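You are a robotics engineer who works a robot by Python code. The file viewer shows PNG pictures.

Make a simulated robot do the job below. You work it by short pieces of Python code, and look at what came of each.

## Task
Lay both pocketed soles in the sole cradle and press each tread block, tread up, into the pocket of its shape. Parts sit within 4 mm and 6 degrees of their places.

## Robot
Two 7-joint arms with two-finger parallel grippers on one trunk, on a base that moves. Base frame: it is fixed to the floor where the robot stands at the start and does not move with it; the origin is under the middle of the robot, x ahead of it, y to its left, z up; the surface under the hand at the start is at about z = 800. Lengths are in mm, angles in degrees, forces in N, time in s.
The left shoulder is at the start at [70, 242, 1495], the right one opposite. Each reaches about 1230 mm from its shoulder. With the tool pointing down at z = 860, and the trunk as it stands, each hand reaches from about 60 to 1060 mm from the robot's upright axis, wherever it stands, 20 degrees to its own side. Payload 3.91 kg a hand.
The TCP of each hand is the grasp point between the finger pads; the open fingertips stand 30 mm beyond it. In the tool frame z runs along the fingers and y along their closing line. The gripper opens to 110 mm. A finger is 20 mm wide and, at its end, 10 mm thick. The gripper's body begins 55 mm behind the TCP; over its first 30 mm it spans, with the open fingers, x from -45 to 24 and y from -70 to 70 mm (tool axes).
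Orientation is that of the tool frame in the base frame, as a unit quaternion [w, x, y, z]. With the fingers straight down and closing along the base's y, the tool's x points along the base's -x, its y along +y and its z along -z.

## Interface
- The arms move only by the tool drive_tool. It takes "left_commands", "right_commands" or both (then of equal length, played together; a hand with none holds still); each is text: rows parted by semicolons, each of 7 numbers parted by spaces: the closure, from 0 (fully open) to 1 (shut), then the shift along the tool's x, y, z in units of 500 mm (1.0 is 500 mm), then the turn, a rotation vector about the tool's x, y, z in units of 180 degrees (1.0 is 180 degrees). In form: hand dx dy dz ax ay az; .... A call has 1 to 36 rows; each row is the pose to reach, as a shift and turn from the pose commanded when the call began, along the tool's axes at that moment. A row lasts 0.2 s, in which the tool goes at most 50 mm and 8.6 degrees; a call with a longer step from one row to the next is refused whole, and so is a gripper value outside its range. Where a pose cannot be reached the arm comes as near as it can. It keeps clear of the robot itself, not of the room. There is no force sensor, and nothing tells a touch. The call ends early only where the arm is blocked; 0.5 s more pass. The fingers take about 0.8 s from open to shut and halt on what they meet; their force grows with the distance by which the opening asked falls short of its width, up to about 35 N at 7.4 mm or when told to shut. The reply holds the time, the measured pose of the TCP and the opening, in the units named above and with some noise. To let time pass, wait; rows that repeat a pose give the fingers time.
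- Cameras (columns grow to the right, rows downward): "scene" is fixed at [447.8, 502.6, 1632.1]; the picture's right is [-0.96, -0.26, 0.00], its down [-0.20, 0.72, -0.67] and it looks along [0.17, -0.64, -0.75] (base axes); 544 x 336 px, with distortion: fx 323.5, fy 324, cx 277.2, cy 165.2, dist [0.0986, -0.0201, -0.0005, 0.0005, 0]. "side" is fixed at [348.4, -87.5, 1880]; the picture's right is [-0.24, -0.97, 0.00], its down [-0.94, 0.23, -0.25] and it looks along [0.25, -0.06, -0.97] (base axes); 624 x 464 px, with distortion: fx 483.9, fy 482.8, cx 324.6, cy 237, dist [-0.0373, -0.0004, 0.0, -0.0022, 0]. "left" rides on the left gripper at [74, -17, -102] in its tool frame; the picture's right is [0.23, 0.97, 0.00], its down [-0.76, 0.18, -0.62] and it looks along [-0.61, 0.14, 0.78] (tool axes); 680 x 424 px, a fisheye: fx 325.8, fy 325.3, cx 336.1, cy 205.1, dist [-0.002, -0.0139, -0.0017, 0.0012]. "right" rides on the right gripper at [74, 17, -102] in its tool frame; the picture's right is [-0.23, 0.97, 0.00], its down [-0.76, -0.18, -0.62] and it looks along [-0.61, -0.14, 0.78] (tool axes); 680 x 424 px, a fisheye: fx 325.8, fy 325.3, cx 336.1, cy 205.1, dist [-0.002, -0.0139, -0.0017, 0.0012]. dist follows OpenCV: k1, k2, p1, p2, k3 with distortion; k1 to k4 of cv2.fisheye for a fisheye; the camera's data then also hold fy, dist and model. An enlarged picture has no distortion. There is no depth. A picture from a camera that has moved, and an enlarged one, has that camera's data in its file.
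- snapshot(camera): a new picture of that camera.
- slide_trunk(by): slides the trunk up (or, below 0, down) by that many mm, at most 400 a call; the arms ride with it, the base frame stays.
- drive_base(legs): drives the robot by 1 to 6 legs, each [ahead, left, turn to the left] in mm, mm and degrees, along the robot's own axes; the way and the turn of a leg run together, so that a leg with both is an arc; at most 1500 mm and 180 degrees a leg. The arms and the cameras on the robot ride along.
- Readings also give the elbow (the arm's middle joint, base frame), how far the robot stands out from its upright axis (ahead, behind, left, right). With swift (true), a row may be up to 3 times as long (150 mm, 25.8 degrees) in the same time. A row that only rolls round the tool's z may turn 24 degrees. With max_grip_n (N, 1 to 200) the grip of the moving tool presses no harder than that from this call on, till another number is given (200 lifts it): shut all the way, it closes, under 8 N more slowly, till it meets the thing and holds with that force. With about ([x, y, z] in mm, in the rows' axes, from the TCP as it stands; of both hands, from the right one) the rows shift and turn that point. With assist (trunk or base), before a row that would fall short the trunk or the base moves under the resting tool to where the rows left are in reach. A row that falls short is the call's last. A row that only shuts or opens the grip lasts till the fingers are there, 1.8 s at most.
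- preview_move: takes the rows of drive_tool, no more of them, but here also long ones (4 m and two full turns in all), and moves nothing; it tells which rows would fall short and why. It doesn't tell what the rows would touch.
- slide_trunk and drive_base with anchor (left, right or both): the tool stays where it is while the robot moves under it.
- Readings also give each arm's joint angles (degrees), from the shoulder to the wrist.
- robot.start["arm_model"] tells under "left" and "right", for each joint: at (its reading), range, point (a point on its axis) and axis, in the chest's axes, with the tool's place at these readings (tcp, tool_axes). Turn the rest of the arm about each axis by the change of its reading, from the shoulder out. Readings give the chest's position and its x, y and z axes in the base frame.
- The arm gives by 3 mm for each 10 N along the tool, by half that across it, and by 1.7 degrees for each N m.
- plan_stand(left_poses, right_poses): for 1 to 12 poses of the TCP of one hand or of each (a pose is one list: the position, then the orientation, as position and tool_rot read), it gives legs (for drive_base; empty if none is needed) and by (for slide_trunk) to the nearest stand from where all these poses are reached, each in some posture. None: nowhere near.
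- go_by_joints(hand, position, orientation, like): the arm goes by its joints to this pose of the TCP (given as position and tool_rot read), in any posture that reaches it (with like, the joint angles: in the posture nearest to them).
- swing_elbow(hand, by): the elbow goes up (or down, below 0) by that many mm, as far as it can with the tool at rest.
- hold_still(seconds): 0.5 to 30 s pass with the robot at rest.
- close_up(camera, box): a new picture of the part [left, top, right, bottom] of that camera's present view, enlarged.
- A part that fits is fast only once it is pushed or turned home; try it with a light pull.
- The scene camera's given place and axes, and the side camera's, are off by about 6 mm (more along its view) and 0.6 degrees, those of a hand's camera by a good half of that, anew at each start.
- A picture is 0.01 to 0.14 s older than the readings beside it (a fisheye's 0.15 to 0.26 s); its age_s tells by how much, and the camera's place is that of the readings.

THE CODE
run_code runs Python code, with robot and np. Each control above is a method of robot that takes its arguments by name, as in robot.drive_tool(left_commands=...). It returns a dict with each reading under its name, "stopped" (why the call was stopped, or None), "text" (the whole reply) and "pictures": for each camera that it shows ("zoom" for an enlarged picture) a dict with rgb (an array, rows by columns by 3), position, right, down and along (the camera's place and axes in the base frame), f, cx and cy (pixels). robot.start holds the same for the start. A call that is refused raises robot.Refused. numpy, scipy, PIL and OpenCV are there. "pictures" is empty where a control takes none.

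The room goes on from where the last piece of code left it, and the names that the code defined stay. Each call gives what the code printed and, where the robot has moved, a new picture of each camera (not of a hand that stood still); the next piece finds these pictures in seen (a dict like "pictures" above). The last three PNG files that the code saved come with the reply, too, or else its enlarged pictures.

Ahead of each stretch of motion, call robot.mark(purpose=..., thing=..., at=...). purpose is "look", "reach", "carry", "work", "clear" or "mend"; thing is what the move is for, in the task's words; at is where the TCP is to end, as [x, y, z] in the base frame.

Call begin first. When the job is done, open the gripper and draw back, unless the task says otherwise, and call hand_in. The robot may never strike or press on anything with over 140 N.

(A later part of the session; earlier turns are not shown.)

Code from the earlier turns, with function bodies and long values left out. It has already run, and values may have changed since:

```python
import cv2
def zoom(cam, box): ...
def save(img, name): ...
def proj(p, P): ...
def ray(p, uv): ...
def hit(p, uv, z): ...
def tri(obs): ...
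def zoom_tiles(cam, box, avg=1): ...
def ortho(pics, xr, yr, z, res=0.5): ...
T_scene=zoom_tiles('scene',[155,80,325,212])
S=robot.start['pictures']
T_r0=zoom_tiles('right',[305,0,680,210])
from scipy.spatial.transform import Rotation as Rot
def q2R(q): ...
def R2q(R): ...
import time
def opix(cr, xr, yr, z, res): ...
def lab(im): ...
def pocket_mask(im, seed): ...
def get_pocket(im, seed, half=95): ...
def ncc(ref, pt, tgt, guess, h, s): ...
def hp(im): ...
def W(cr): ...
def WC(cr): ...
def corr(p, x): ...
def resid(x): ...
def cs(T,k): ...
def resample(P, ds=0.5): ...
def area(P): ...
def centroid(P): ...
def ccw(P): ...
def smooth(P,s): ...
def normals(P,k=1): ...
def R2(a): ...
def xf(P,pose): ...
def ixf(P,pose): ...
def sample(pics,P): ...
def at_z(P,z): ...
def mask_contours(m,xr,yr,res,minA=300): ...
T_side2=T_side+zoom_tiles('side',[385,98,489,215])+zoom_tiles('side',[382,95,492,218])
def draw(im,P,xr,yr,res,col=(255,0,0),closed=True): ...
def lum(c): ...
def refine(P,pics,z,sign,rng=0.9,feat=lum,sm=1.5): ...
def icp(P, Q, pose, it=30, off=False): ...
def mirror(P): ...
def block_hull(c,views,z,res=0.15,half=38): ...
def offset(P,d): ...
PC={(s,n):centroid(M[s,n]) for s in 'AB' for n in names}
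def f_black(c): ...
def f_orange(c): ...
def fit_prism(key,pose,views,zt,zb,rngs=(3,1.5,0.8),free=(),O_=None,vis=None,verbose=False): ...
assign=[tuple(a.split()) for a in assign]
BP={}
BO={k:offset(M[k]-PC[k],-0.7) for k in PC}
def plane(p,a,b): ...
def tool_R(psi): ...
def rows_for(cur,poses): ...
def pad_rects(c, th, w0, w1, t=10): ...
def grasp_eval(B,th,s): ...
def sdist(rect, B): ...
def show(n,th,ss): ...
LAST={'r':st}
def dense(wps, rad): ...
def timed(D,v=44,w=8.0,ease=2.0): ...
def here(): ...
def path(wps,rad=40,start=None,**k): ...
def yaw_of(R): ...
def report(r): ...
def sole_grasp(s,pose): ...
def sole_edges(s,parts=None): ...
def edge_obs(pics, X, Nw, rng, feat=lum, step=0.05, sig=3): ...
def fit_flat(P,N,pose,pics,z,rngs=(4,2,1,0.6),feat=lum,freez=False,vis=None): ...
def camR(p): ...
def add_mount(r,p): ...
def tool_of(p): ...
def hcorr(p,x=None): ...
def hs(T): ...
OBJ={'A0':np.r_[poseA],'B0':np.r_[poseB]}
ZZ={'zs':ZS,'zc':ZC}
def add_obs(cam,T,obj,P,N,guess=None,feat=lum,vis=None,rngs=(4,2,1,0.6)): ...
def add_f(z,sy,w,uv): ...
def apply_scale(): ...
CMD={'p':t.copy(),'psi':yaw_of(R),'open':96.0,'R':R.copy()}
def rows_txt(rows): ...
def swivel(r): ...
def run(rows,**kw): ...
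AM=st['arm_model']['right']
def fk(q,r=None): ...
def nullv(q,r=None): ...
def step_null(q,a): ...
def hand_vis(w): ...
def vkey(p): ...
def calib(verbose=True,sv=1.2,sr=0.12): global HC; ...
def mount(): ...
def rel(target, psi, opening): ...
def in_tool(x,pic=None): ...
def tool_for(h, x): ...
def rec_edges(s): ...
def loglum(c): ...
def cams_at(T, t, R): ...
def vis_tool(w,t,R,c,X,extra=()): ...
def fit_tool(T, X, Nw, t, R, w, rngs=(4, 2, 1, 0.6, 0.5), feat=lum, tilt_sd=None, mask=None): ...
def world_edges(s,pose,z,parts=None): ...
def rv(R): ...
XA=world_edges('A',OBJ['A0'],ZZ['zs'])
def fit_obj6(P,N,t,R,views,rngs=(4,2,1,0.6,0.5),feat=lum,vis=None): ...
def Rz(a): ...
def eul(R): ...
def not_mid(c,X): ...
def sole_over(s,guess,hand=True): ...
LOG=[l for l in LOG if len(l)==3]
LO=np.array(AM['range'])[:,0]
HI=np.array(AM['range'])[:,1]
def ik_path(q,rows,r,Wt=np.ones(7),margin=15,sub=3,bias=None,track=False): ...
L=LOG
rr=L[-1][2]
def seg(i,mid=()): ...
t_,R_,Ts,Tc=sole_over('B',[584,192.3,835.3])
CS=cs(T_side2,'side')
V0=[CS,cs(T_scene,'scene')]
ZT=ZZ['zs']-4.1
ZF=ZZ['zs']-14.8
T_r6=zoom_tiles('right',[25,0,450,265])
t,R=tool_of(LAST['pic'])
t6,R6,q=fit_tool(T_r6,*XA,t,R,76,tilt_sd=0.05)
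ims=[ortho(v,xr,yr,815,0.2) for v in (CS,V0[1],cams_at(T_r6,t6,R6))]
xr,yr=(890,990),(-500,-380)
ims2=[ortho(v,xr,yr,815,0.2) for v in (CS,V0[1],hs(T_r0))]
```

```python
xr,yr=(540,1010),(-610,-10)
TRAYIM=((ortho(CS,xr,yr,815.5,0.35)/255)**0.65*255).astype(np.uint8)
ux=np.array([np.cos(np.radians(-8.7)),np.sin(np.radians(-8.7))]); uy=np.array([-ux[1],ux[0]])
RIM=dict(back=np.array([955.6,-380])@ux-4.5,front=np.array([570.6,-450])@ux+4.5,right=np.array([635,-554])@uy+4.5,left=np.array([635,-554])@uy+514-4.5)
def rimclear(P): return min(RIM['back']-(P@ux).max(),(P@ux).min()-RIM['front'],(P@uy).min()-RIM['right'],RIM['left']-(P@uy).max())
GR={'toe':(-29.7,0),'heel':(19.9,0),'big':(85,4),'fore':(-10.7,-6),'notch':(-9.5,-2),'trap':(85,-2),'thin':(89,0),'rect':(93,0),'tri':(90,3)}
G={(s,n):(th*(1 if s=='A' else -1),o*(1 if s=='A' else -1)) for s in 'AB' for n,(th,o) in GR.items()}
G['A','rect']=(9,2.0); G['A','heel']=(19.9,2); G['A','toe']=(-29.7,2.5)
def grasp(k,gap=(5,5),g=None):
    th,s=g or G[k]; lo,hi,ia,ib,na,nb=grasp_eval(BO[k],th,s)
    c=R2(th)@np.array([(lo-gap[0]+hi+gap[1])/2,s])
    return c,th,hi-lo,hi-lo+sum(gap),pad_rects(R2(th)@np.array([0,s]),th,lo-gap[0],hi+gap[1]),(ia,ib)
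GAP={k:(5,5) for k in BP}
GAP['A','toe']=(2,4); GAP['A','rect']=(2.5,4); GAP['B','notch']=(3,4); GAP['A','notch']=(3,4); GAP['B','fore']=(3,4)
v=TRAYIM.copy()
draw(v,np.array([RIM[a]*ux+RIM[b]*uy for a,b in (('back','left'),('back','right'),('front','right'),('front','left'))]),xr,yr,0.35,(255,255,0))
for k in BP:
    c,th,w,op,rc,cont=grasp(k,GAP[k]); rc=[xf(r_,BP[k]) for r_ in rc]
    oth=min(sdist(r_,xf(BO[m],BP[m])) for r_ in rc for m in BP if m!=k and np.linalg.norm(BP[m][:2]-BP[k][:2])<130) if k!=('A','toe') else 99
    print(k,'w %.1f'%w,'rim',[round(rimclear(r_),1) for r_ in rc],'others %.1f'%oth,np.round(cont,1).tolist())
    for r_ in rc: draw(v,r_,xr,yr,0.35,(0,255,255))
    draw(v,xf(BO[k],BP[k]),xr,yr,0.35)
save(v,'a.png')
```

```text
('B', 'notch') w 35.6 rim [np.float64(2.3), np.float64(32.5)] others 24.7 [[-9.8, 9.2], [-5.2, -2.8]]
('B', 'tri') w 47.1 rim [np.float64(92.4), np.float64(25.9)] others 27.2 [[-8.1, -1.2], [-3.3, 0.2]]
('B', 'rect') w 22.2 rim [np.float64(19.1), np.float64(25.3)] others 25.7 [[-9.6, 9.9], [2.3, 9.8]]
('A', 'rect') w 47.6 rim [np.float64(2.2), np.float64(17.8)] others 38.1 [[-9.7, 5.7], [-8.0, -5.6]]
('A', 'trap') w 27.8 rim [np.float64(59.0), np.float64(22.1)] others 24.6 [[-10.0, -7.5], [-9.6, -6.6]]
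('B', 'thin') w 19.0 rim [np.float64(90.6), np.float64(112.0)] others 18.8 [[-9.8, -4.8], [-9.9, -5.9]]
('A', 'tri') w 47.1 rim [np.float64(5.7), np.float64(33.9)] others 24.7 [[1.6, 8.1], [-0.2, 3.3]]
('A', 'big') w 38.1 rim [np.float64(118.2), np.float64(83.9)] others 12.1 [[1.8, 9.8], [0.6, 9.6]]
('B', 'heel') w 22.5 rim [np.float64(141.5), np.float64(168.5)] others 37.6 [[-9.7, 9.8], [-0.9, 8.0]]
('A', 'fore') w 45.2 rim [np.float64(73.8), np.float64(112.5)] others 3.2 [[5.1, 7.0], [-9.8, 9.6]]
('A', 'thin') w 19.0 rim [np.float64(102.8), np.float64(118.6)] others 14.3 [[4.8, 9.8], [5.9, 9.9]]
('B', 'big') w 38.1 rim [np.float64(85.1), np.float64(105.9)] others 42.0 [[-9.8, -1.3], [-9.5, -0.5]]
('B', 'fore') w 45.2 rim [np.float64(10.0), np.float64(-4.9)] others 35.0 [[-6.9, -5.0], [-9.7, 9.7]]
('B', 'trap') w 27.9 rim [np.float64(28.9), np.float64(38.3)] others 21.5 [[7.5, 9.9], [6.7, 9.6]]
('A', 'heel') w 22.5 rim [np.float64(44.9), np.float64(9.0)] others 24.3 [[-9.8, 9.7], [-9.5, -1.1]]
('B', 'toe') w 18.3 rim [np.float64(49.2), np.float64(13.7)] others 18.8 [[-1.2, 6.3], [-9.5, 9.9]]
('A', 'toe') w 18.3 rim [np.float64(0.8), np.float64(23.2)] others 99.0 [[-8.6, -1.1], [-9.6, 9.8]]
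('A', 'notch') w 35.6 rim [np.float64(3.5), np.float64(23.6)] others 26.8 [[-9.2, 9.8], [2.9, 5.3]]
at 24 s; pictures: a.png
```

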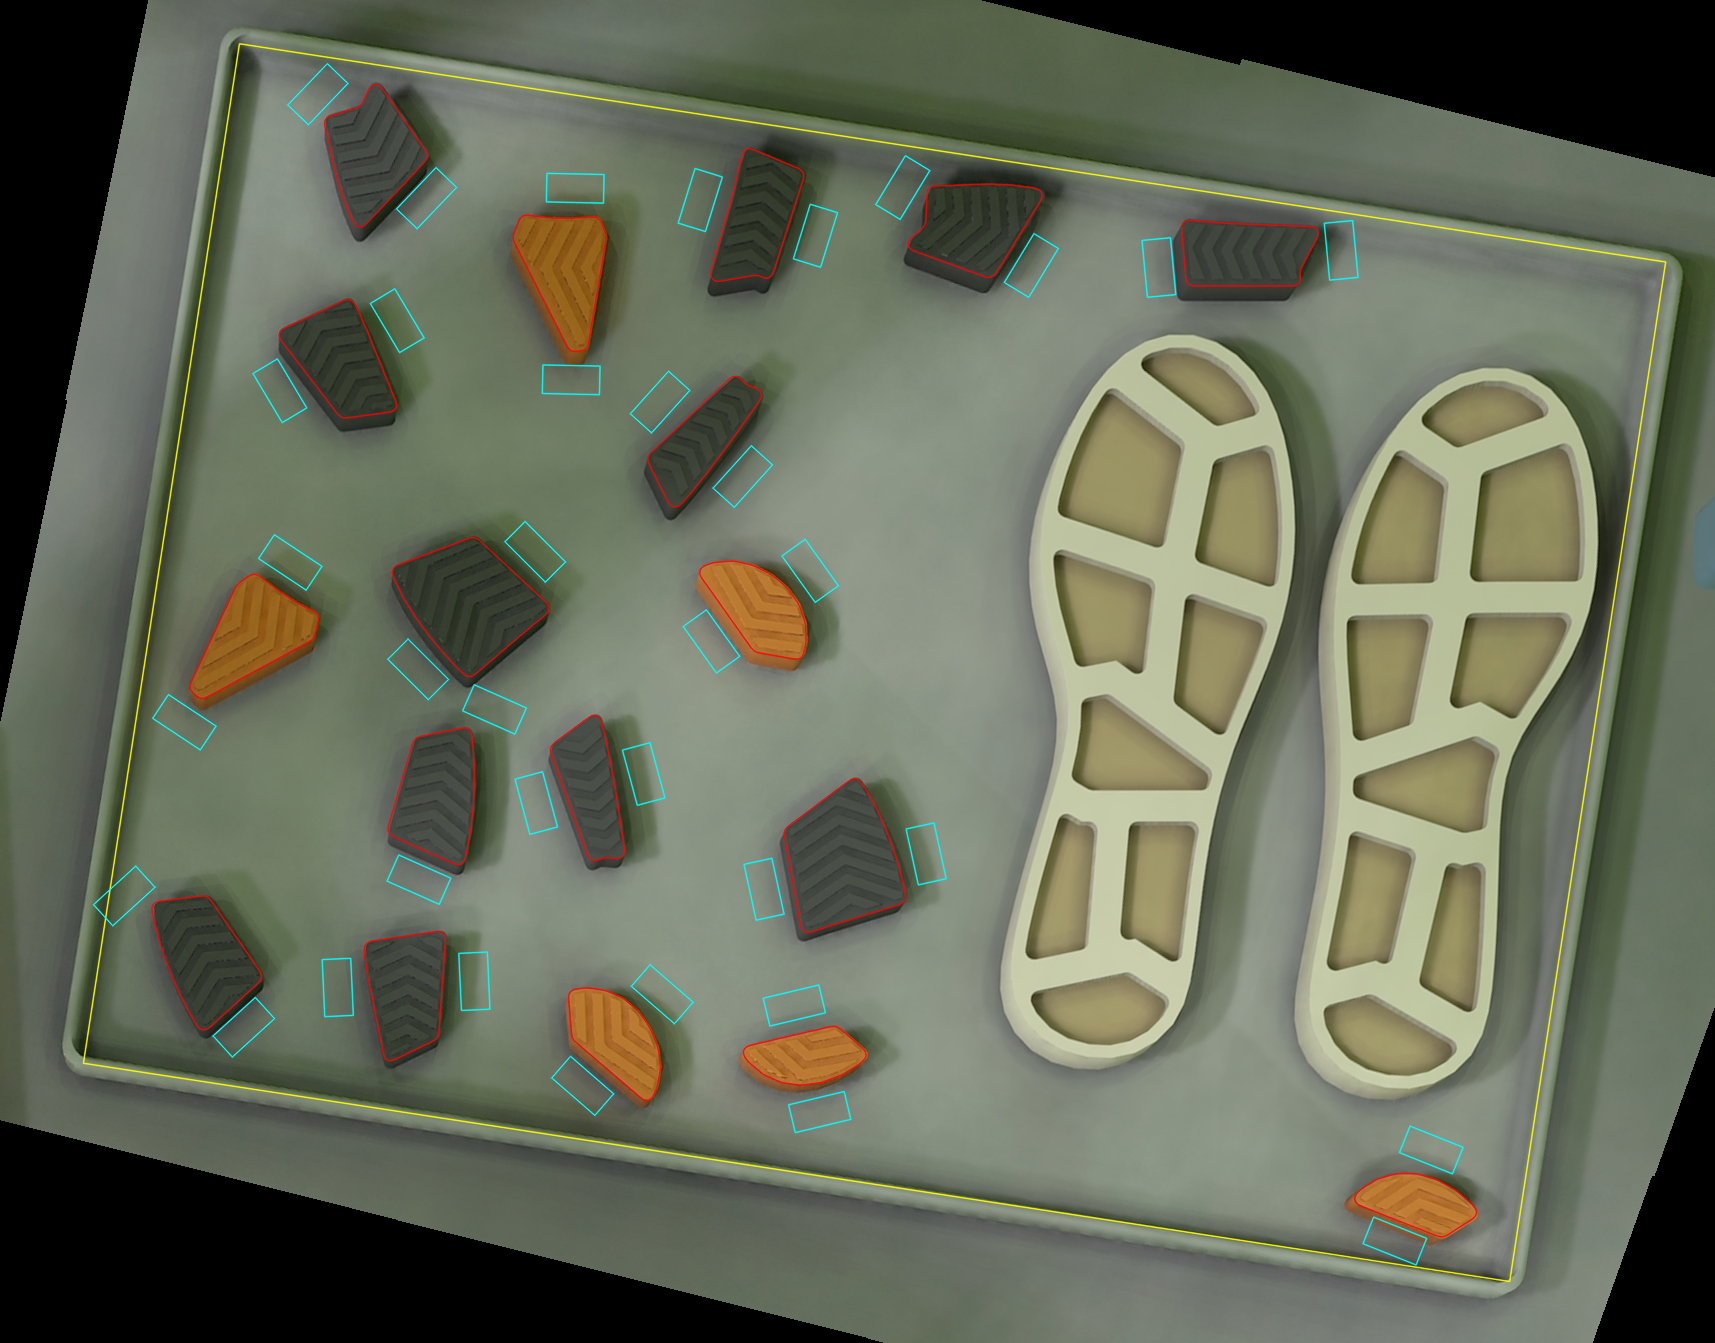

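```python
G['B','fore']=(-89,-2); GAP['B','fore']=(4,4); G['B','big']=(-87,-6); G['A','toe']=(-29.7,3.0)
for k in (('B','fore'),('B','big'),('A','toe')):
    c,th,w,op,rc,cont=grasp(k,GAP[k]); print(k,[round(rimclear(xf(r_,BP[k])),1) for r_ in rc],np.round(cont,1).tolist())
ORDER=[('B','toe'),('B','trap'),('B','notch'),('B','fore'),('B','big'),('B','heel'),('B','thin'),('B','rect'),('B','tri'),
       ('A','toe'),('A','trap'),('A','notch'),('A','big'),('A','fore'),('A','thin'),('A','rect'),('A','heel'),('A','tri')]
OBJ['A']=OBJ['rA'].copy()
def wrap(a): return (a+180)%360-180
def pocket_pose(k): return np.r_[xf(PC[k],OBJ[k[0]]),OBJ[k[0]][2]]
def options(k):
    c,th,w,op,_,_=grasp(k,GAP[k]); a=xf(c,BP[k]); pp=pocket_pose(k); b=xf(c,pp); d=wrap(pp[2]-BP[k][2]); out=[]
    for m in range(-4,4):
        p0=BP[k][2]+th-90+180*m
        if abs(p0)<170 and abs(p0+d)<170: out.append((np.r_[a,p0],np.r_[b,p0+d]))
    return out
for k in ORDER: print(k,[(round(a[2]),round(b[2])) for a,b in options(k)])
def rfake(dz): 
    r_=dict(LOG[-1][2]); r_['chest position']=np.array(r_['chest position'])+[0,0,dz]; return r_
def sim(q,a,b,r_,zt=885):
    a=np.r_[a[:4],0]; b=np.r_[b[:4],0]
    rows=np.vstack([a,timed(dense([a,[a[0],a[1],zt,a[3],0],[b[0],b[1],zt,b[3],0],b],30),v=60,w=15,ease=0.5)])
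    return ik_path(q,rows,r_,sub=1,track=True)
qn=np.array(LOG[-1][2]['right_joint angles'])
for a in (-20,-40,-60,-70,-80,-100): q=step_null(qn,a); print(a,q.round(),fk(q,rfake(0))[2].round())
```

```text
('B', 'fore') [np.float64(9.4), np.float64(44.2)] [[-9.6, 0.4], [-9.6, -6.1]]
('B', 'big') [np.float64(84.3), np.float64(103.2)] [[-9.7, -2.7], [-9.7, 9.8]]
('A', 'toe') [np.float64(0.9), np.float64(23.7)] [[-9.1, -1.6], [-9.6, 9.8]]
('B', 'toe') [(103, -58)]
('B', 'trap') [(3, 8)]
('B', 'notch') [(-44, 102)]
('B', 'fore') [(33, 4)]
('B', 'big') [(10, 6)]
('B', 'heel') [(36, -107)]
('B', 'thin') [(-42, 4)]
('B', 'rect') [(-17, 0)]
('B', 'tri') [(89, 3)]
('A', 'toe') [(-112, -116), (68, 64)]
('A', 'trap') [(31, -1)]
('A', 'notch') [(-31, 84)]
('A', 'big') [(45, -1)]
('A', 'fore') [(-114, -97), (66, 83)]
('A', 'thin') [(-165, 3)]
('A', 'rect') [(5, -77)]
('A', 'heel') [(49, -66)]
('A', 'tri') [(-124, 4)]
-20 [ 38.  57. -49. 102.  64. -90.  48.] [ 282. -617. 1110.]
-40 [ 29.  52. -35. 102.  58. -97.  44.] [ 265. -590. 1053.]
-60 [  22.   45.  -22.  102.   51. -104.   39.] [ 249. -549.  993.]
-70 [  20.   41.  -16.  102.   47. -108.   36.] [ 243. -522.  964.]
-80 [  18.   36.  -11.  102.   42. -112.   32.] [ 238. -493.  937.]
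-100 [  16.   28.   -2.  102.   32. -118.   24.] [ 235. -426.  892.]
at 24 s; pictures: none, as the robot has not moved
```

```python
def simall(dz,a0,verbose=False):
    q=step_null(qn,a0); r0=rfake(0); r_=rfake(dz)
    cur=np.r_[718,-359,897,-12.6]
    # to the sole with the trunk as it is, then raise the trunk
    gA=np.r_[734,-407,842,-14.3]
    q=ik_path(q,np.array([np.r_[cur,0],np.r_[gA-[0,0,dz,0],0]]),r0,sub=10)
    worst=[fk(q,r_)[2][1]]
    pl=np.r_[554.5,67,857,-2.1]
    q,tr=sim(q,gA,pl,r_,905); worst.append(tr[:,1].min()); cur=pl
    for k in ORDER:
        a,b=min(options(k),key=lambda o:abs(o[0][2])+abs(o[1][2]))
        a=np.r_[a[:2],841,a[2]]; b=np.r_[b[:2],867,b[2]]
        q,t1=sim(q,cur,a,r_); q,t2=sim(q,a,b,r_); cur=b; tr=np.vstack([t1,t2]); worst.append(tr[:,1].min())
        if verbose: print(k,'ymin',round(tr[:,1].min()),'z',round(tr[:,2].min()),round(tr[:,2].max()),'xmax',round(tr[:,0].max()),'j4',round(tr[:,6].min()),'j2',round(tr[:,4].min()),'j6',round(tr[:,8].min()),'j7',round(tr[:,9].min()),round(tr[:,9].max()))
    print(dz,a0,np.round(worst))
simall(0,-55); simall(80,-55); simall(145,-55,True)
```

```text
0 -55 [-571. -580. -641. -561. -409. -515. -618. -571. -521. -497. -487. -704. -467. -531. -527. -550. -525. -578. -616. -456.]
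80 -55 [-549. -562. -624. -533. -379. -490. -591. -545. -495. -474. -468. -694. -450. -510. -509. -534. -499. -554. -600. -434.]
('B', 'toe') ymin -605 z 1018 1232 xmax 349 j4 83 j2 2 j6 -100 j7 -57 108
('B', 'trap') ymin -490 z 1023 1106 xmax 358 j4 88 j2 8 j6 -100 j7 43 101
('B', 'notch') ymin -340 z 1042 1144 xmax 475 j4 45 j2 12 j6 -98 j7 -27 65
('B', 'fore') ymin -454 z 1036 1110 xmax 421 j4 87 j2 7 j6 -98 j7 -18 58
('B', 'big') ymin -549 z 1039 1149 xmax 363 j4 90 j2 11 j6 -98 j7 23 56
('B', 'heel') ymin -507 z 956 1159 xmax 367 j4 78 j2 7 j6 -106 j7 -5 163
('B', 'thin') ymin -467 z 970 1158 xmax 394 j4 68 j2 11 j6 -106 j7 69 159
('B', 'rect') ymin -449 z 1053 1191 xmax 459 j4 51 j2 15 j6 -95 j7 36 79
('B', 'tri') ymin -447 z 1076 1244 xmax 481 j4 58 j2 16 j6 -94 j7 -58 75
('A', 'toe') ymin -682 z 1095 1355 xmax 467 j4 90 j2 21 j6 -91 j7 -37 71
('A', 'trap') ymin -431 z 1118 1209 xmax 473 j4 63 j2 26 j6 -86 j7 5 71
('A', 'notch') ymin -486 z 1134 1212 xmax 452 j4 48 j2 26 j6 -87 j7 -7 70
('A', 'big') ymin -490 z 1112 1216 xmax 448 j4 80 j2 23 j6 -87 j7 -5 68
('A', 'fore') ymin -517 z 1136 1233 xmax 455 j4 89 j2 27 j6 -86 j7 -15 57
('A', 'thin') ymin -468 z 1009 1184 xmax 446 j4 89 j2 23 j6 -101 j7 1 185
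('A', 'rect') ymin -526 z 1022 1215 xmax 437 j4 44 j2 26 j6 -98 j7 0 140
('A', 'heel') ymin -582 z 1027 1229 xmax 319 j4 100 j2 27 j6 -97 j7 3 135
('A', 'tri') ymin -411 z 1033 1097 xmax 367 j4 81 j2 21 j6 -98 j7 69 157
145 -55 [-527. -543. -605. -490. -340. -454. -549. -507. -467. -449. -447. -682. -431. -486. -490. -517. -468. -526. -582. -411.]
at 24 s; pictures: none, as the robot has not moved
```

```python
AX=np.array(AM['axis']); AX/=np.linalg.norm(AX,axis=1,keepdims=True); PT=np.array(AM['point']); AT=np.array(AM['at']); TCP0=np.array(AM['tcp']); TA=np.array(AM['tool_axes']).T
KK=np.array([[[0,-a[2],a[1]],[a[2],0,-a[0]],[-a[1],a[0],0]] for a in AX]); KK2=KK@KK; I3=np.eye(3)
def fk(q,r=None):
    r=r or LAST['r']; an=np.radians(q-AT); Rs=I3+np.sin(an)[:,None,None]*KK+(1-np.cos(an))[:,None,None]*KK2
    R=np.array(r['chest axes']).T; p=np.array(r['chest position'],float); pts=np.empty((7,3)); axs=np.empty((7,3))
    for i in range(7):
        pts[i]=R@PT[i]+p; axs[i]=R@AX[i]; R=R@Rs[i]; p=pts[i]-R@PT[i]
    tcp=R@TCP0+p; d=tcp-pts
    J=np.empty((6,7)); J[0]=axs[:,1]*d[:,2]-axs[:,2]*d[:,1]; J[1]=axs[:,2]*d[:,0]-axs[:,0]*d[:,2]; J[2]=axs[:,0]*d[:,1]-axs[:,1]*d[:,0]; J[3:]=axs.T
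    return tcp,R@TA,pts[3],J
def tool_R(psi):
    c,s=np.cos(np.radians(psi)),np.sin(np.radians(psi)); return np.array([[-c,-s,0],[-s,c,0],[0,0,-1.]])
def ik_path(q,rows,r,margin=16,sub=2,track=False):
    q=np.array(q,float); t0,R0,_,_=fk(q,r); tr=[]; off=t0-rows[0][:3]; Roff=tool_R(rows[0][3]).T@R0
    for a,b in zip(rows[:-1],rows[1:]):
        for k in range(1,sub+1):
            w=a+(b-a)*k/sub; Rw=tool_R(w[3])@Roff
            for it in range(2):
                t,R,E,J=fk(q,r); D=Rw@R.T; e=np.r_[(w[:3]+off-t),(D[2,1]-D[1,2])/2,(D[0,2]-D[2,0])/2,(D[1,0]-D[0,1])/2]
                q=q+np.degrees(J.T@np.linalg.solve(J@J.T,e))
            for it in range(3):
                ex=np.maximum(q-(HI-margin),0)-np.maximum((LO+margin)-q,0)
                if np.abs(ex).max()<0.2: break
                n=nullv(q,r); j=np.abs(ex).argmax(); q=q+n*np.clip(-ex[j]/n[j],-1.5,1.5)
        tr.append(np.r_[E,q])
    return (q,np.array(tr)) if track else q
def options(k):
    c,th,w,op,_,_=grasp(k,GAP[k]); a=xf(c,BP[k]); pp=pocket_pose(k); b=xf(c,pp); d=wrap(pp[2]-BP[k][2]); out=[]
    for dd in ([d] if abs(d)<140 else [d,d-360*np.sign(d)]):
        for m in range(-4,4):
            p0=BP[k][2]+th-90+180*m
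            if -150<p0<185 and -120<p0+dd<185: out.append((np.r_[a,841,p0],np.r_[b,867,p0+dd]))
    return out
OPT={k:options(k) for k in ORDER}
PRE={k:set() for k in ORDER}
for s in 'AB':
    for a,b in [('toe','big'),('toe','fore'),('trap','notch'),('notch','big'),('notch','tri'),('trap','tri'),('thin','rect'),('rect','tri')]: PRE[s,b].add((s,a))
PRE['A','fore'].add(('A','big')); PRE['B','big'].add(('B','fore')); PRE['B','thin'].add(('B','heel')); PRE['A','heel'].add(('A','rect'))
r_=rfake(145); q=step_null(qn,-55); gA=np.r_[734,-407,842,-14.3]
q=ik_path(q,np.array([[718,-359,897,-12.6,0],np.r_[gA-[0,0,145,0],0]]),rfake(0),sub=10); pl=np.r_[554.5,67,857,-2.1]
qA,tr=sim(q,gA,pl,r_,905); print(qA.round())
def tcost(a,b): return max(np.linalg.norm((a-b)[:2])/220,abs(a[3]-b[3])/40)
t0=time.time(); beam=[(0,qA,pl,[],[])]
for depth in range(18):
    nb=[]
    for cost,q,cur,seq,ys in beam:
        done={k for k,_ in seq}
        for k in ORDER:
            if k in done or not PRE[k]<=done: continue
            if depth>=1 and ('A','toe') not in done and k!=('A','toe') and depth>=2: continue
            for j,(a,b) in enumerate(OPT[k]):
                base=min(tcost(a_,b_)+np.linalg.norm((a_-b_)[:2])/220 for a_,b_ in OPT[k]); c=tcost(cur,a)+tcost(a,b)-base
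                if c>4.5 and k!=('A','toe'): continue
                q1,t1=sim(q,cur,a,r_); q2,t2=sim(q1,a,b,r_); tr=np.vstack([t1,t2]); y=tr[:,1].min()
                c+=max(0,-560-y)*0.08+max(0,np.abs(tr[:,9]).max()-152)*0.3+max(0,tr[:,2].max()-1260)*0.02-(3 if k==('A','toe') else 0)
                nb.append((cost+c,q2,b,seq+[(k,j)],ys+[round(y)]))
    nb.sort(key=lambda t:t[0]); seenk=set(); beam=[]
    for b_ in nb:
        key=(frozenset(k for k,_ in b_[3]),b_[3][-1])
        if key not in seenk: seenk.add(key); beam.append(b_)
        if len(beam)>=10: break
    if time.time()-t0>200: break
print(time.time()-t0,beam[0][0])
for (k,j),y in zip(beam[0][3],beam[0][4]): print(k,OPT[k][j][0][3].round(),OPT[k][j][1][3].round(),y)
```

```text
[ 23.  24. -60. 106.  32. -96.  64.]
2.8940670490264893 11.41457624303033
('A', 'trap') 31.0 -1.0 -403
('B', 'trap') 3.0 8.0 -492
('A', 'toe') -112.0 -116.0 -574
('A', 'notch') -31.0 84.0 -467
('A', 'big') 45.0 -1.0 -479
('B', 'toe') -77.0 122.0 -544
('A', 'fore') 66.0 83.0 -511
('B', 'fore') 33.0 4.0 -470
('B', 'notch') -44.0 102.0 -352
('B', 'big') 10.0 6.0 -572
('A', 'thin') 15.0 183.0 -525
('A', 'rect') 5.0 -77.0 -542
('A', 'tri') -124.0 4.0 -409
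('A', 'heel') 49.0 -66.0 -583
('B', 'heel') -144.0 73.0 -457
('B', 'thin') -42.0 4.0 -468
('B', 'rect') -17.0 -0.0 -444
('B', 'tri') 89.0 3.0 -447
at 24 s; pictures: none, as the robot has not moved
```

```python
a=zoom('left',[560,0,680,260]); 
im0=S['left']['rgb'][0:260,560:680]; im1=robot.snapshot(camera='left')['pictures']['left']
save(np.hstack([cv2.resize(im0,None,fx=3,fy=3,interpolation=cv2.INTER_CUBIC),cv2.resize(im1['rgb'][0:260,560:680],None,fx=3,fy=3,interpolation=cv2.INTER_CUBIC)]),'a.png')
b=zoom('side',[0,330,260,464]); save(b['rgb'],'b.png')
print(ray(im1,[[660,130],[650,190],[670,90]]).round(2),im1['position'])
```

```text
[[-0.03  0.86 -0.51]
 [ 0.12  0.88 -0.46]
 [-0.15  0.84 -0.53]] [ 758.5  201.7 1069.5]
at 24 s; pictures: a.png, b.png
```

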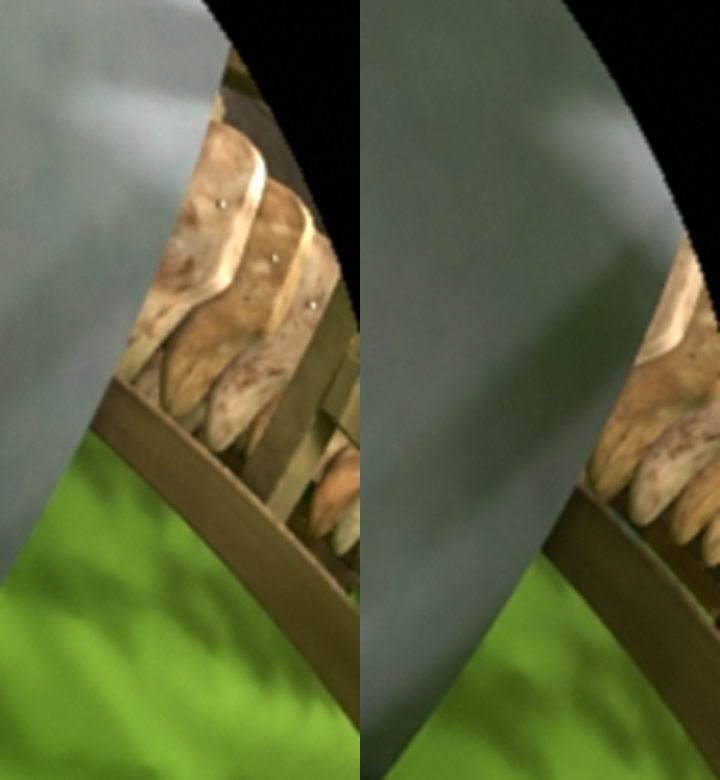

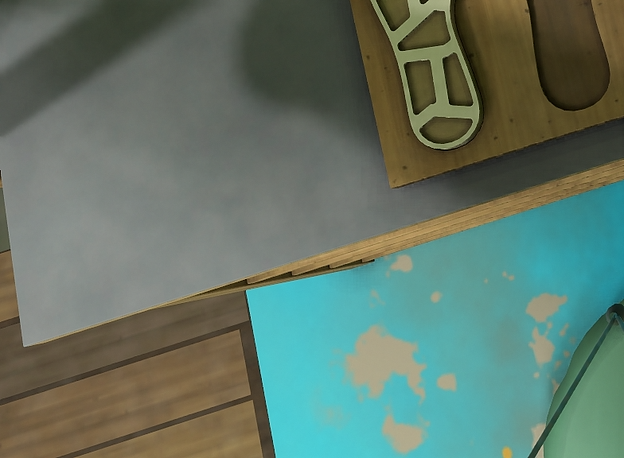

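```python
robot.mark(purpose='mend',thing='second pocketed sole (elbow away from the wall)',at=CMD['p'].tolist())
r=robot.swing_elbow(hand='right',by=-150); LAST['r']=r; print(r['stopped'],r['right_elbow'],r['right_joint angles'],r['right_position'],r['right_tool_rot'])
LAST['pic']=robot.snapshot(camera='right')['pictures']['right']
T_=zoom_tiles('right',[180,10,390,265]); t,R=tool_of(LAST['pic']); t7,R7,q=fit_tool(T_,*XA,t,R,76,tilt_sd=0.05); print('tool',t7.round(2),rv(R7),q,'before',t6.round(2),rv(R6))
```

```text
None [261.7, -564.4, 1017.7] [25.6, 47.5, -28.0, 102.4, 53.8, -101.3, 40.9] [720.2, -357.3, 896.0] [-0.004, 0.109, 0.994, 0.002]
tool [ 718.34 -356.53  897.  ] [  0.13   0.41 -12.5 ] (642, 682, 0.066) before [ 717.81 -358.65  897.87] [  0.3    0.37 -12.55]
at 26 s; pictures: scene, side, 274_zoom.png, 275_zoom.png, 276_zoom.png
```

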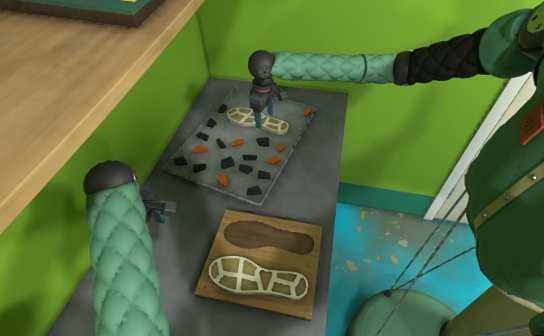

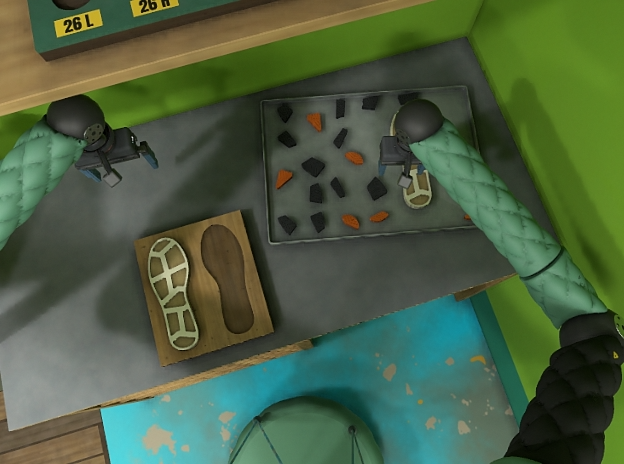

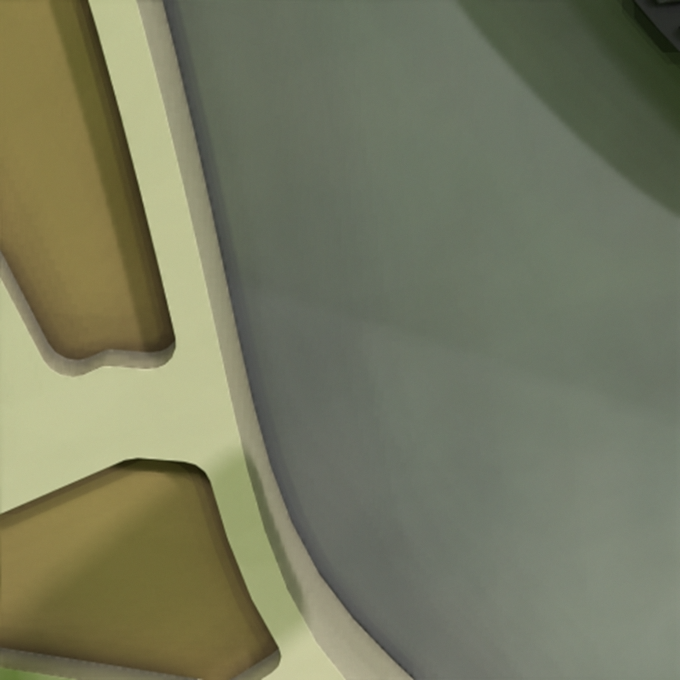

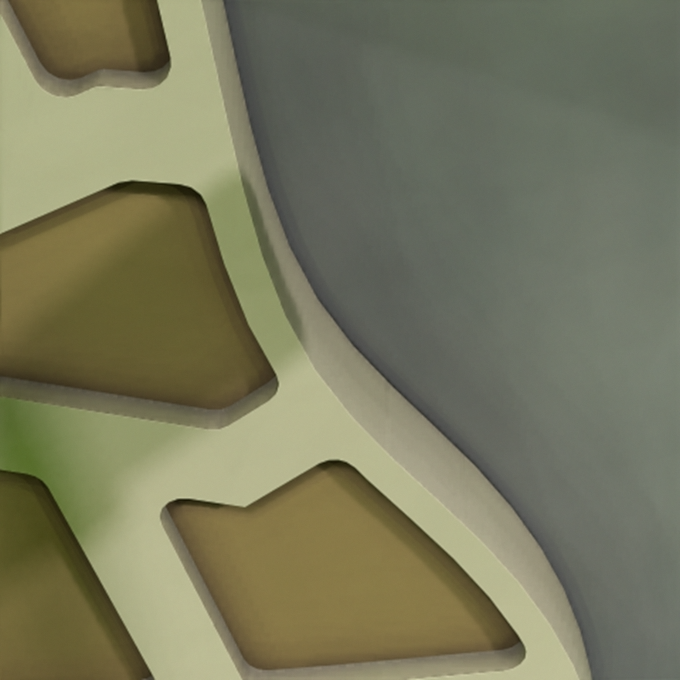

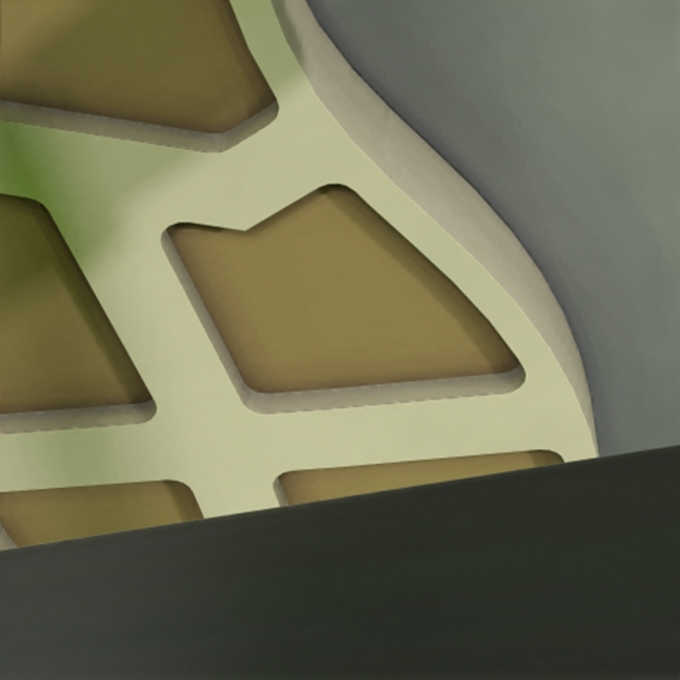

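```python
CMD.update(p=(t6+t7)/2,R=Rot.from_matrix([R6,R7]).mean().as_matrix(),psi=yaw_of(R7))
_run=run
def check(rows):
    q,tr=ik_path(LAST['r']['right_joint angles'],np.vstack([here(),rows]),LAST['r'],track=True)
    print('predicted elbow y min %.0f, z max %.0f, end'%(tr[:,1].min(),tr[:,2].max()),tr[-1,:3].round(),'j7 %.0f..%.0f'%(tr[:,9].min(),tr[:,9].max()))
    return tr
def run(rows,**kw):
    rows=np.asarray(rows,float)
    if np.linalg.norm(rows[-1,:3]-CMD['p'])>40 or abs(rows[-1,3]-CMD['psi'])>10:
        tr=check(rows); assert tr[:,1].min()>-600,'elbow near the wall'
        pv=robot.preview_move(right_commands=rows_txt(rows))['text']; assert 'every row is in reach' in pv, pv
    return _run(rows,**kw)
c,psi=sole_grasp('A',OBJ['A0']); g=np.r_[c,ZZ['zs']+30-9,psi]
rows=path([[g[0],g[1],885,g[3],76],[*g,76]],rad=25,v=30)
robot.mark(purpose='reach',thing='second pocketed sole',at=g[:3].tolist())
r=run(np.vstack([rows,np.r_[g,0]]),max_grip_n=28)
T_=zoom_tiles('right',[215,0,425,265]); t,R=tool_of(LAST['pic']); t8,R8,q=fit_tool(T_,*XA,t,R,57,tilt_sd=0.05); print('tool',t8.round(2),rv(R8),q,'minus cmd',(t8-CMD['p']).round(2))
HA=np.r_[ixf(OBJ['A0'][:2],[t8[0],t8[1],yaw_of(R8)]),OBJ['A0'][2]-yaw_of(R8),ZZ['zs']-t8[2]]; print(HA)
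save(np.zeros((8,8,3)),'a.png')
```

```text
predicted elbow y min -583, z max 1040, end [ 256. -576. 1029.] j7 38..42
t 29.5 tcp [ 734.68 -403.5   839.41] err [ 0.36  3.7  -1.87] rot [-0.23  0.08  0.07] open 56.9 elbow [251.3, -567.0, 1011.0] swivel 59 joints [24.1, 47.7, -28.1, 95.1, 51.8, -95.2, 36.7]
tool [ 734.   -406.9   841.17] [ -0.22   0.08 -14.4 ] (458, 463, 0.054) minus cmd [-0.31  0.3  -0.11]
[ 36.46872786   5.58935297   5.99708363 -20.88936584]
at 30 s; pictures: scene, right, side, a.png
```

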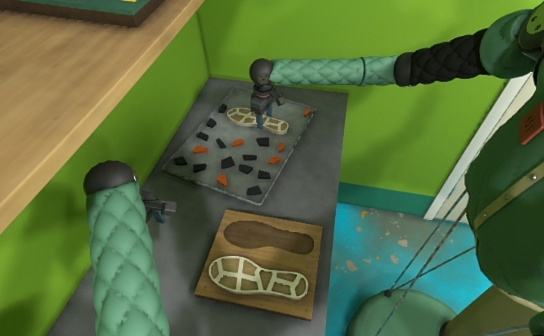

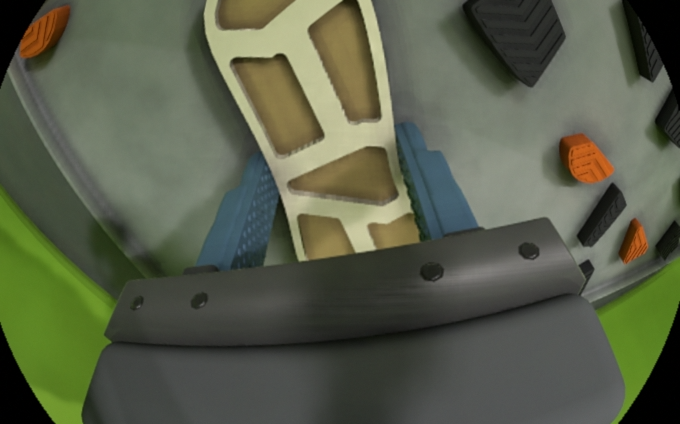

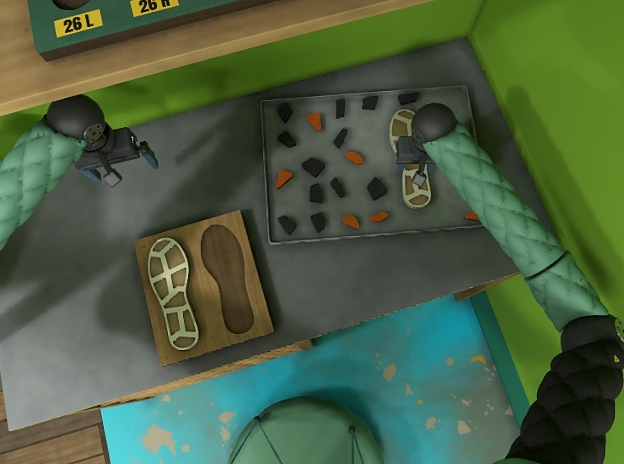

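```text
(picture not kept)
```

```python
g=tool_for(HA,np.r_[OBJ['rA'],835.4+4.3+3.0]); print(g)
robot.mark(purpose='carry',thing='second pocketed sole',at=[g[0],g[1],g[2]-7])
z0=LAST['r']['chest position'][2]
r=robot.slide_trunk(by=145); LAST['r']=r; print(r['stopped'],r['chest position'],r['trunk travel left (down, up)'],r['right_position'],r['left_position'],r['left_elbow'])
assert not r['stopped']
CMD['p'][2]+=145
h=here(); rows=path([[g[0]+25,g[1]-70,900,g[3]-1.5,0],[g[0],g[1],893,g[3],0],[g[0],g[1],g[2]+2,g[3],0]],rad=[40,20])
r=run(rows)
t_,R_,Ts,Tc=sole_over('A',[590.8,71.4,844.7])
save(np.hstack([Tc[0]['rgb'],Tc[-1]['rgb']]),'a.png')
```

```text
[554.14380271  67.2128556  863.58936584  -2.19708363]
None [13.8, 62.4, 1487.0] [-934.0, 6.0] [735.7, -405.3, 983.9] [832.6, 218.9, 1114.4] [484.4, 591.6, 1289.0]
predicted elbow y min -563, z max 1153, end [ 301. -364. 1034.] j7 37..65
t 36.0 tcp [553.62  68.03 862.95] err [-0.52  0.82 -2.64] rot [ 0.12 -0.02 -0.28] open 56.9 elbow [254.0, -334.2, 1002.4] swivel 35 joints [18.0, 19.9, -52.8, 105.9, 26.4, -99.8, 58.0]
sole [589.92  70.37 843.45] [0.18 0.41 3.33] (1184, 1727, 0.102) recess [590.8  71.4   3.8]
at 36 s; pictures: scene, right, left, side, a.png
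```

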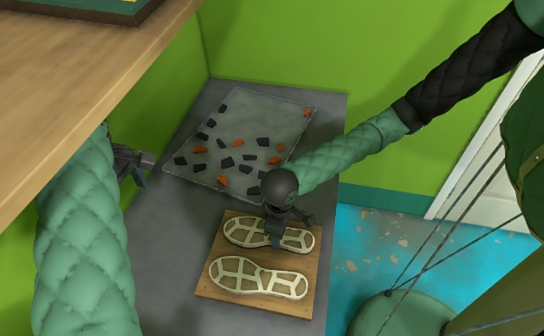

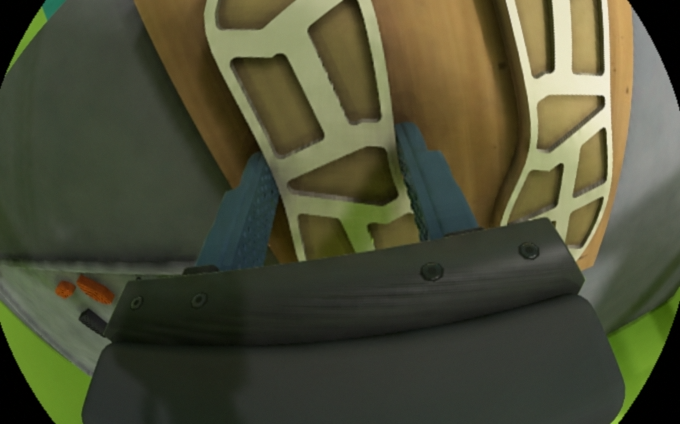

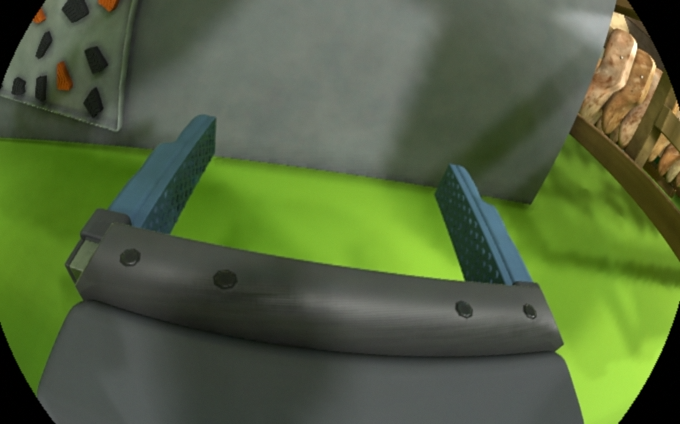

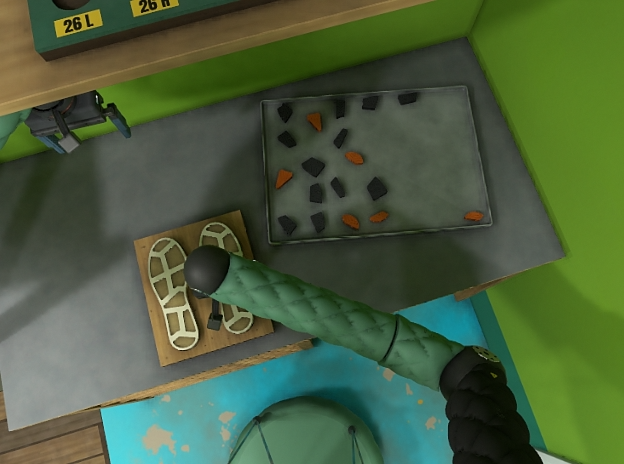

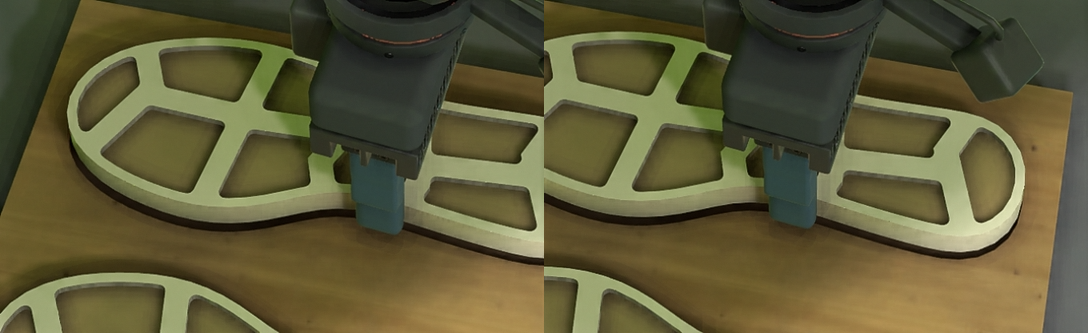

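```python
h=here(); d=np.array([1.1,0.8,0,0.47,0])
r=run([h+d+[0,0,-1.5,0,0],h+d+[0,0,-3,0,0],h+d+[0,0,-6,0,0],h+d+[0,0,-9.2,0,0]])
t_,R_,Ts,Tc=sole_over('A',[590.8,71.4,835.5])
save(np.hstack([Tc[0]['rgb'],Tc[-1]['rgb']]),'a.png')
```

```text
t 37.1 tcp [554.72  69.27 855.34] err [-0.52  1.26 -1.05] rot [-0.1   0.05 -0.07] open 56.9 elbow [249.1, -333.6, 1004.0] swivel 35 joints [18.1, 19.7, -53.2, 104.8, 26.2, -99.0, 57.3]
sole [590.08  71.75 835.64] [0.04 0.05 4.23] (1139, 1681, 0.103) recess [590.8  71.4   3.8]
at 37 s; pictures: scene, right, side, a.png
```

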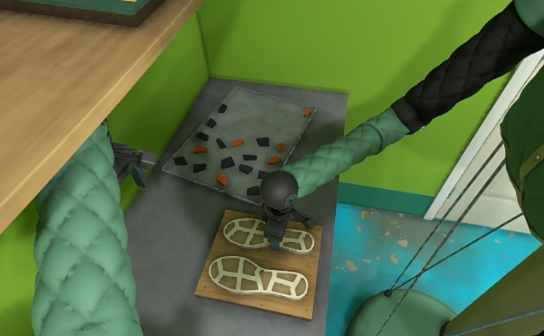

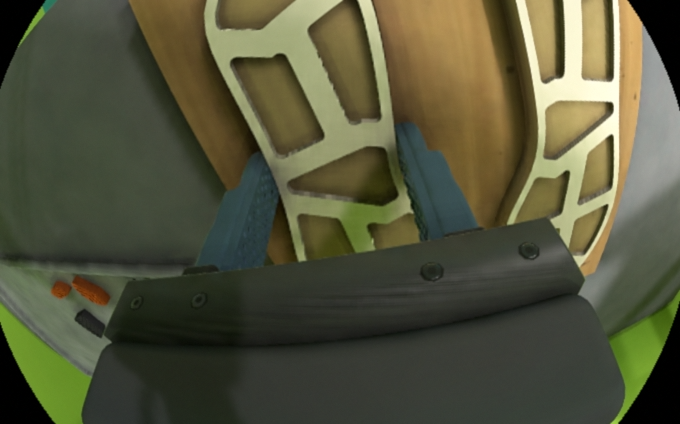

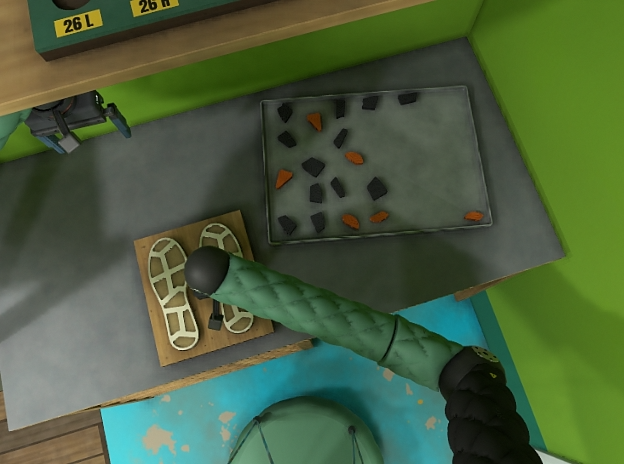

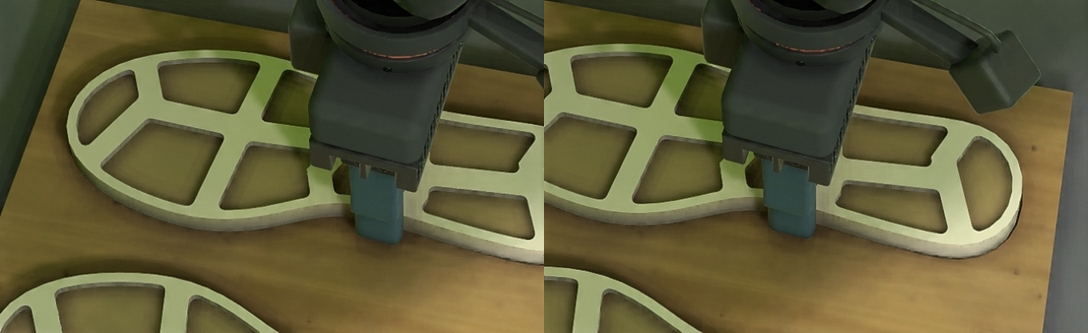

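```python
OFF=np.array([-0.7,-0.5,-0.8,-0.1])
def pick_pose(k,pose,psi_near,zf):
    c,th,w,op,_,_=grasp(k,GAP[k]); a=xf(c,pose); p=pose[2]+th-90; p+=180*round((psi_near-p)/180)
    return np.r_[a,zf+5.6+30,p],op
k=('A','trap'); g,op=pick_pose(k,BP[k],31,ZF); g=g-OFF+[0,0,16,0]; print(g,op)
h=here(); o=h+[0,0,1.0,0,72]
robot.mark(purpose='clear',thing='second pocketed sole',at=[h[0],h[1],h[2]+30])
r=run([o])
robot.mark(purpose='reach',thing='tread block',at=[g[0],g[1],g[2]-16])
r=run(path([[h[0],h[1],895,h[3],72],[g[0],g[1],885,g[3],op],[*g,op]],rad=[25,25]))
t_,R_,Ts,Tc=sole_over('A',[590.1,71.7,835.5]); OBJ['A']=np.r_[t_[:2],eul(R_)[2]]
Th=zoom_tiles('right',[130,0,560,265])
xr,yr=(760,1000),(-290,-40)
V=hs(Th); v=((ortho(V,xr,yr,ZT,0.2)/255)**0.6*255).astype(np.uint8)
for kk in BP: draw(v,xf(BO[kk],BP[kk]),xr,yr,0.2)
save(v,'a.png')
```

```text
[ 886.37230769 -127.80852553  857.88363719   30.92559809] 37.843452216849634
t 37.8 tcp [556.34  69.8  852.79] err [ 1.09  1.79 -4.6 ] rot [-0.14  0.1  -0.07] open 71.7 elbow [249.1, -333.6, 1004.0] swivel 35 joints [18.1, 19.7, -53.2, 104.8, 26.2, -99.1, 57.3]
predicted elbow y min -393, z max 1152, end [ 448. -360. 1150.] j7 1..62
t 40.9 tcp [ 886.45 -125.3   854.41] err [ 0.07  2.51 -3.48] rot [-0.2  -0.17  0.06] open 38.0 elbow [436.7, -354.2, 1125.5] swivel 53 joints [42.7, 21.7, -51.2, 65.3, 44.0, -84.2, -0.6]
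sole [590.52  71.75 835.42] [0.19 0.19 4.13] (1796, 2153, 0.107) recess [590.8  71.4   3.8]
at 41 s; pictures: scene, right, side, a.png
```

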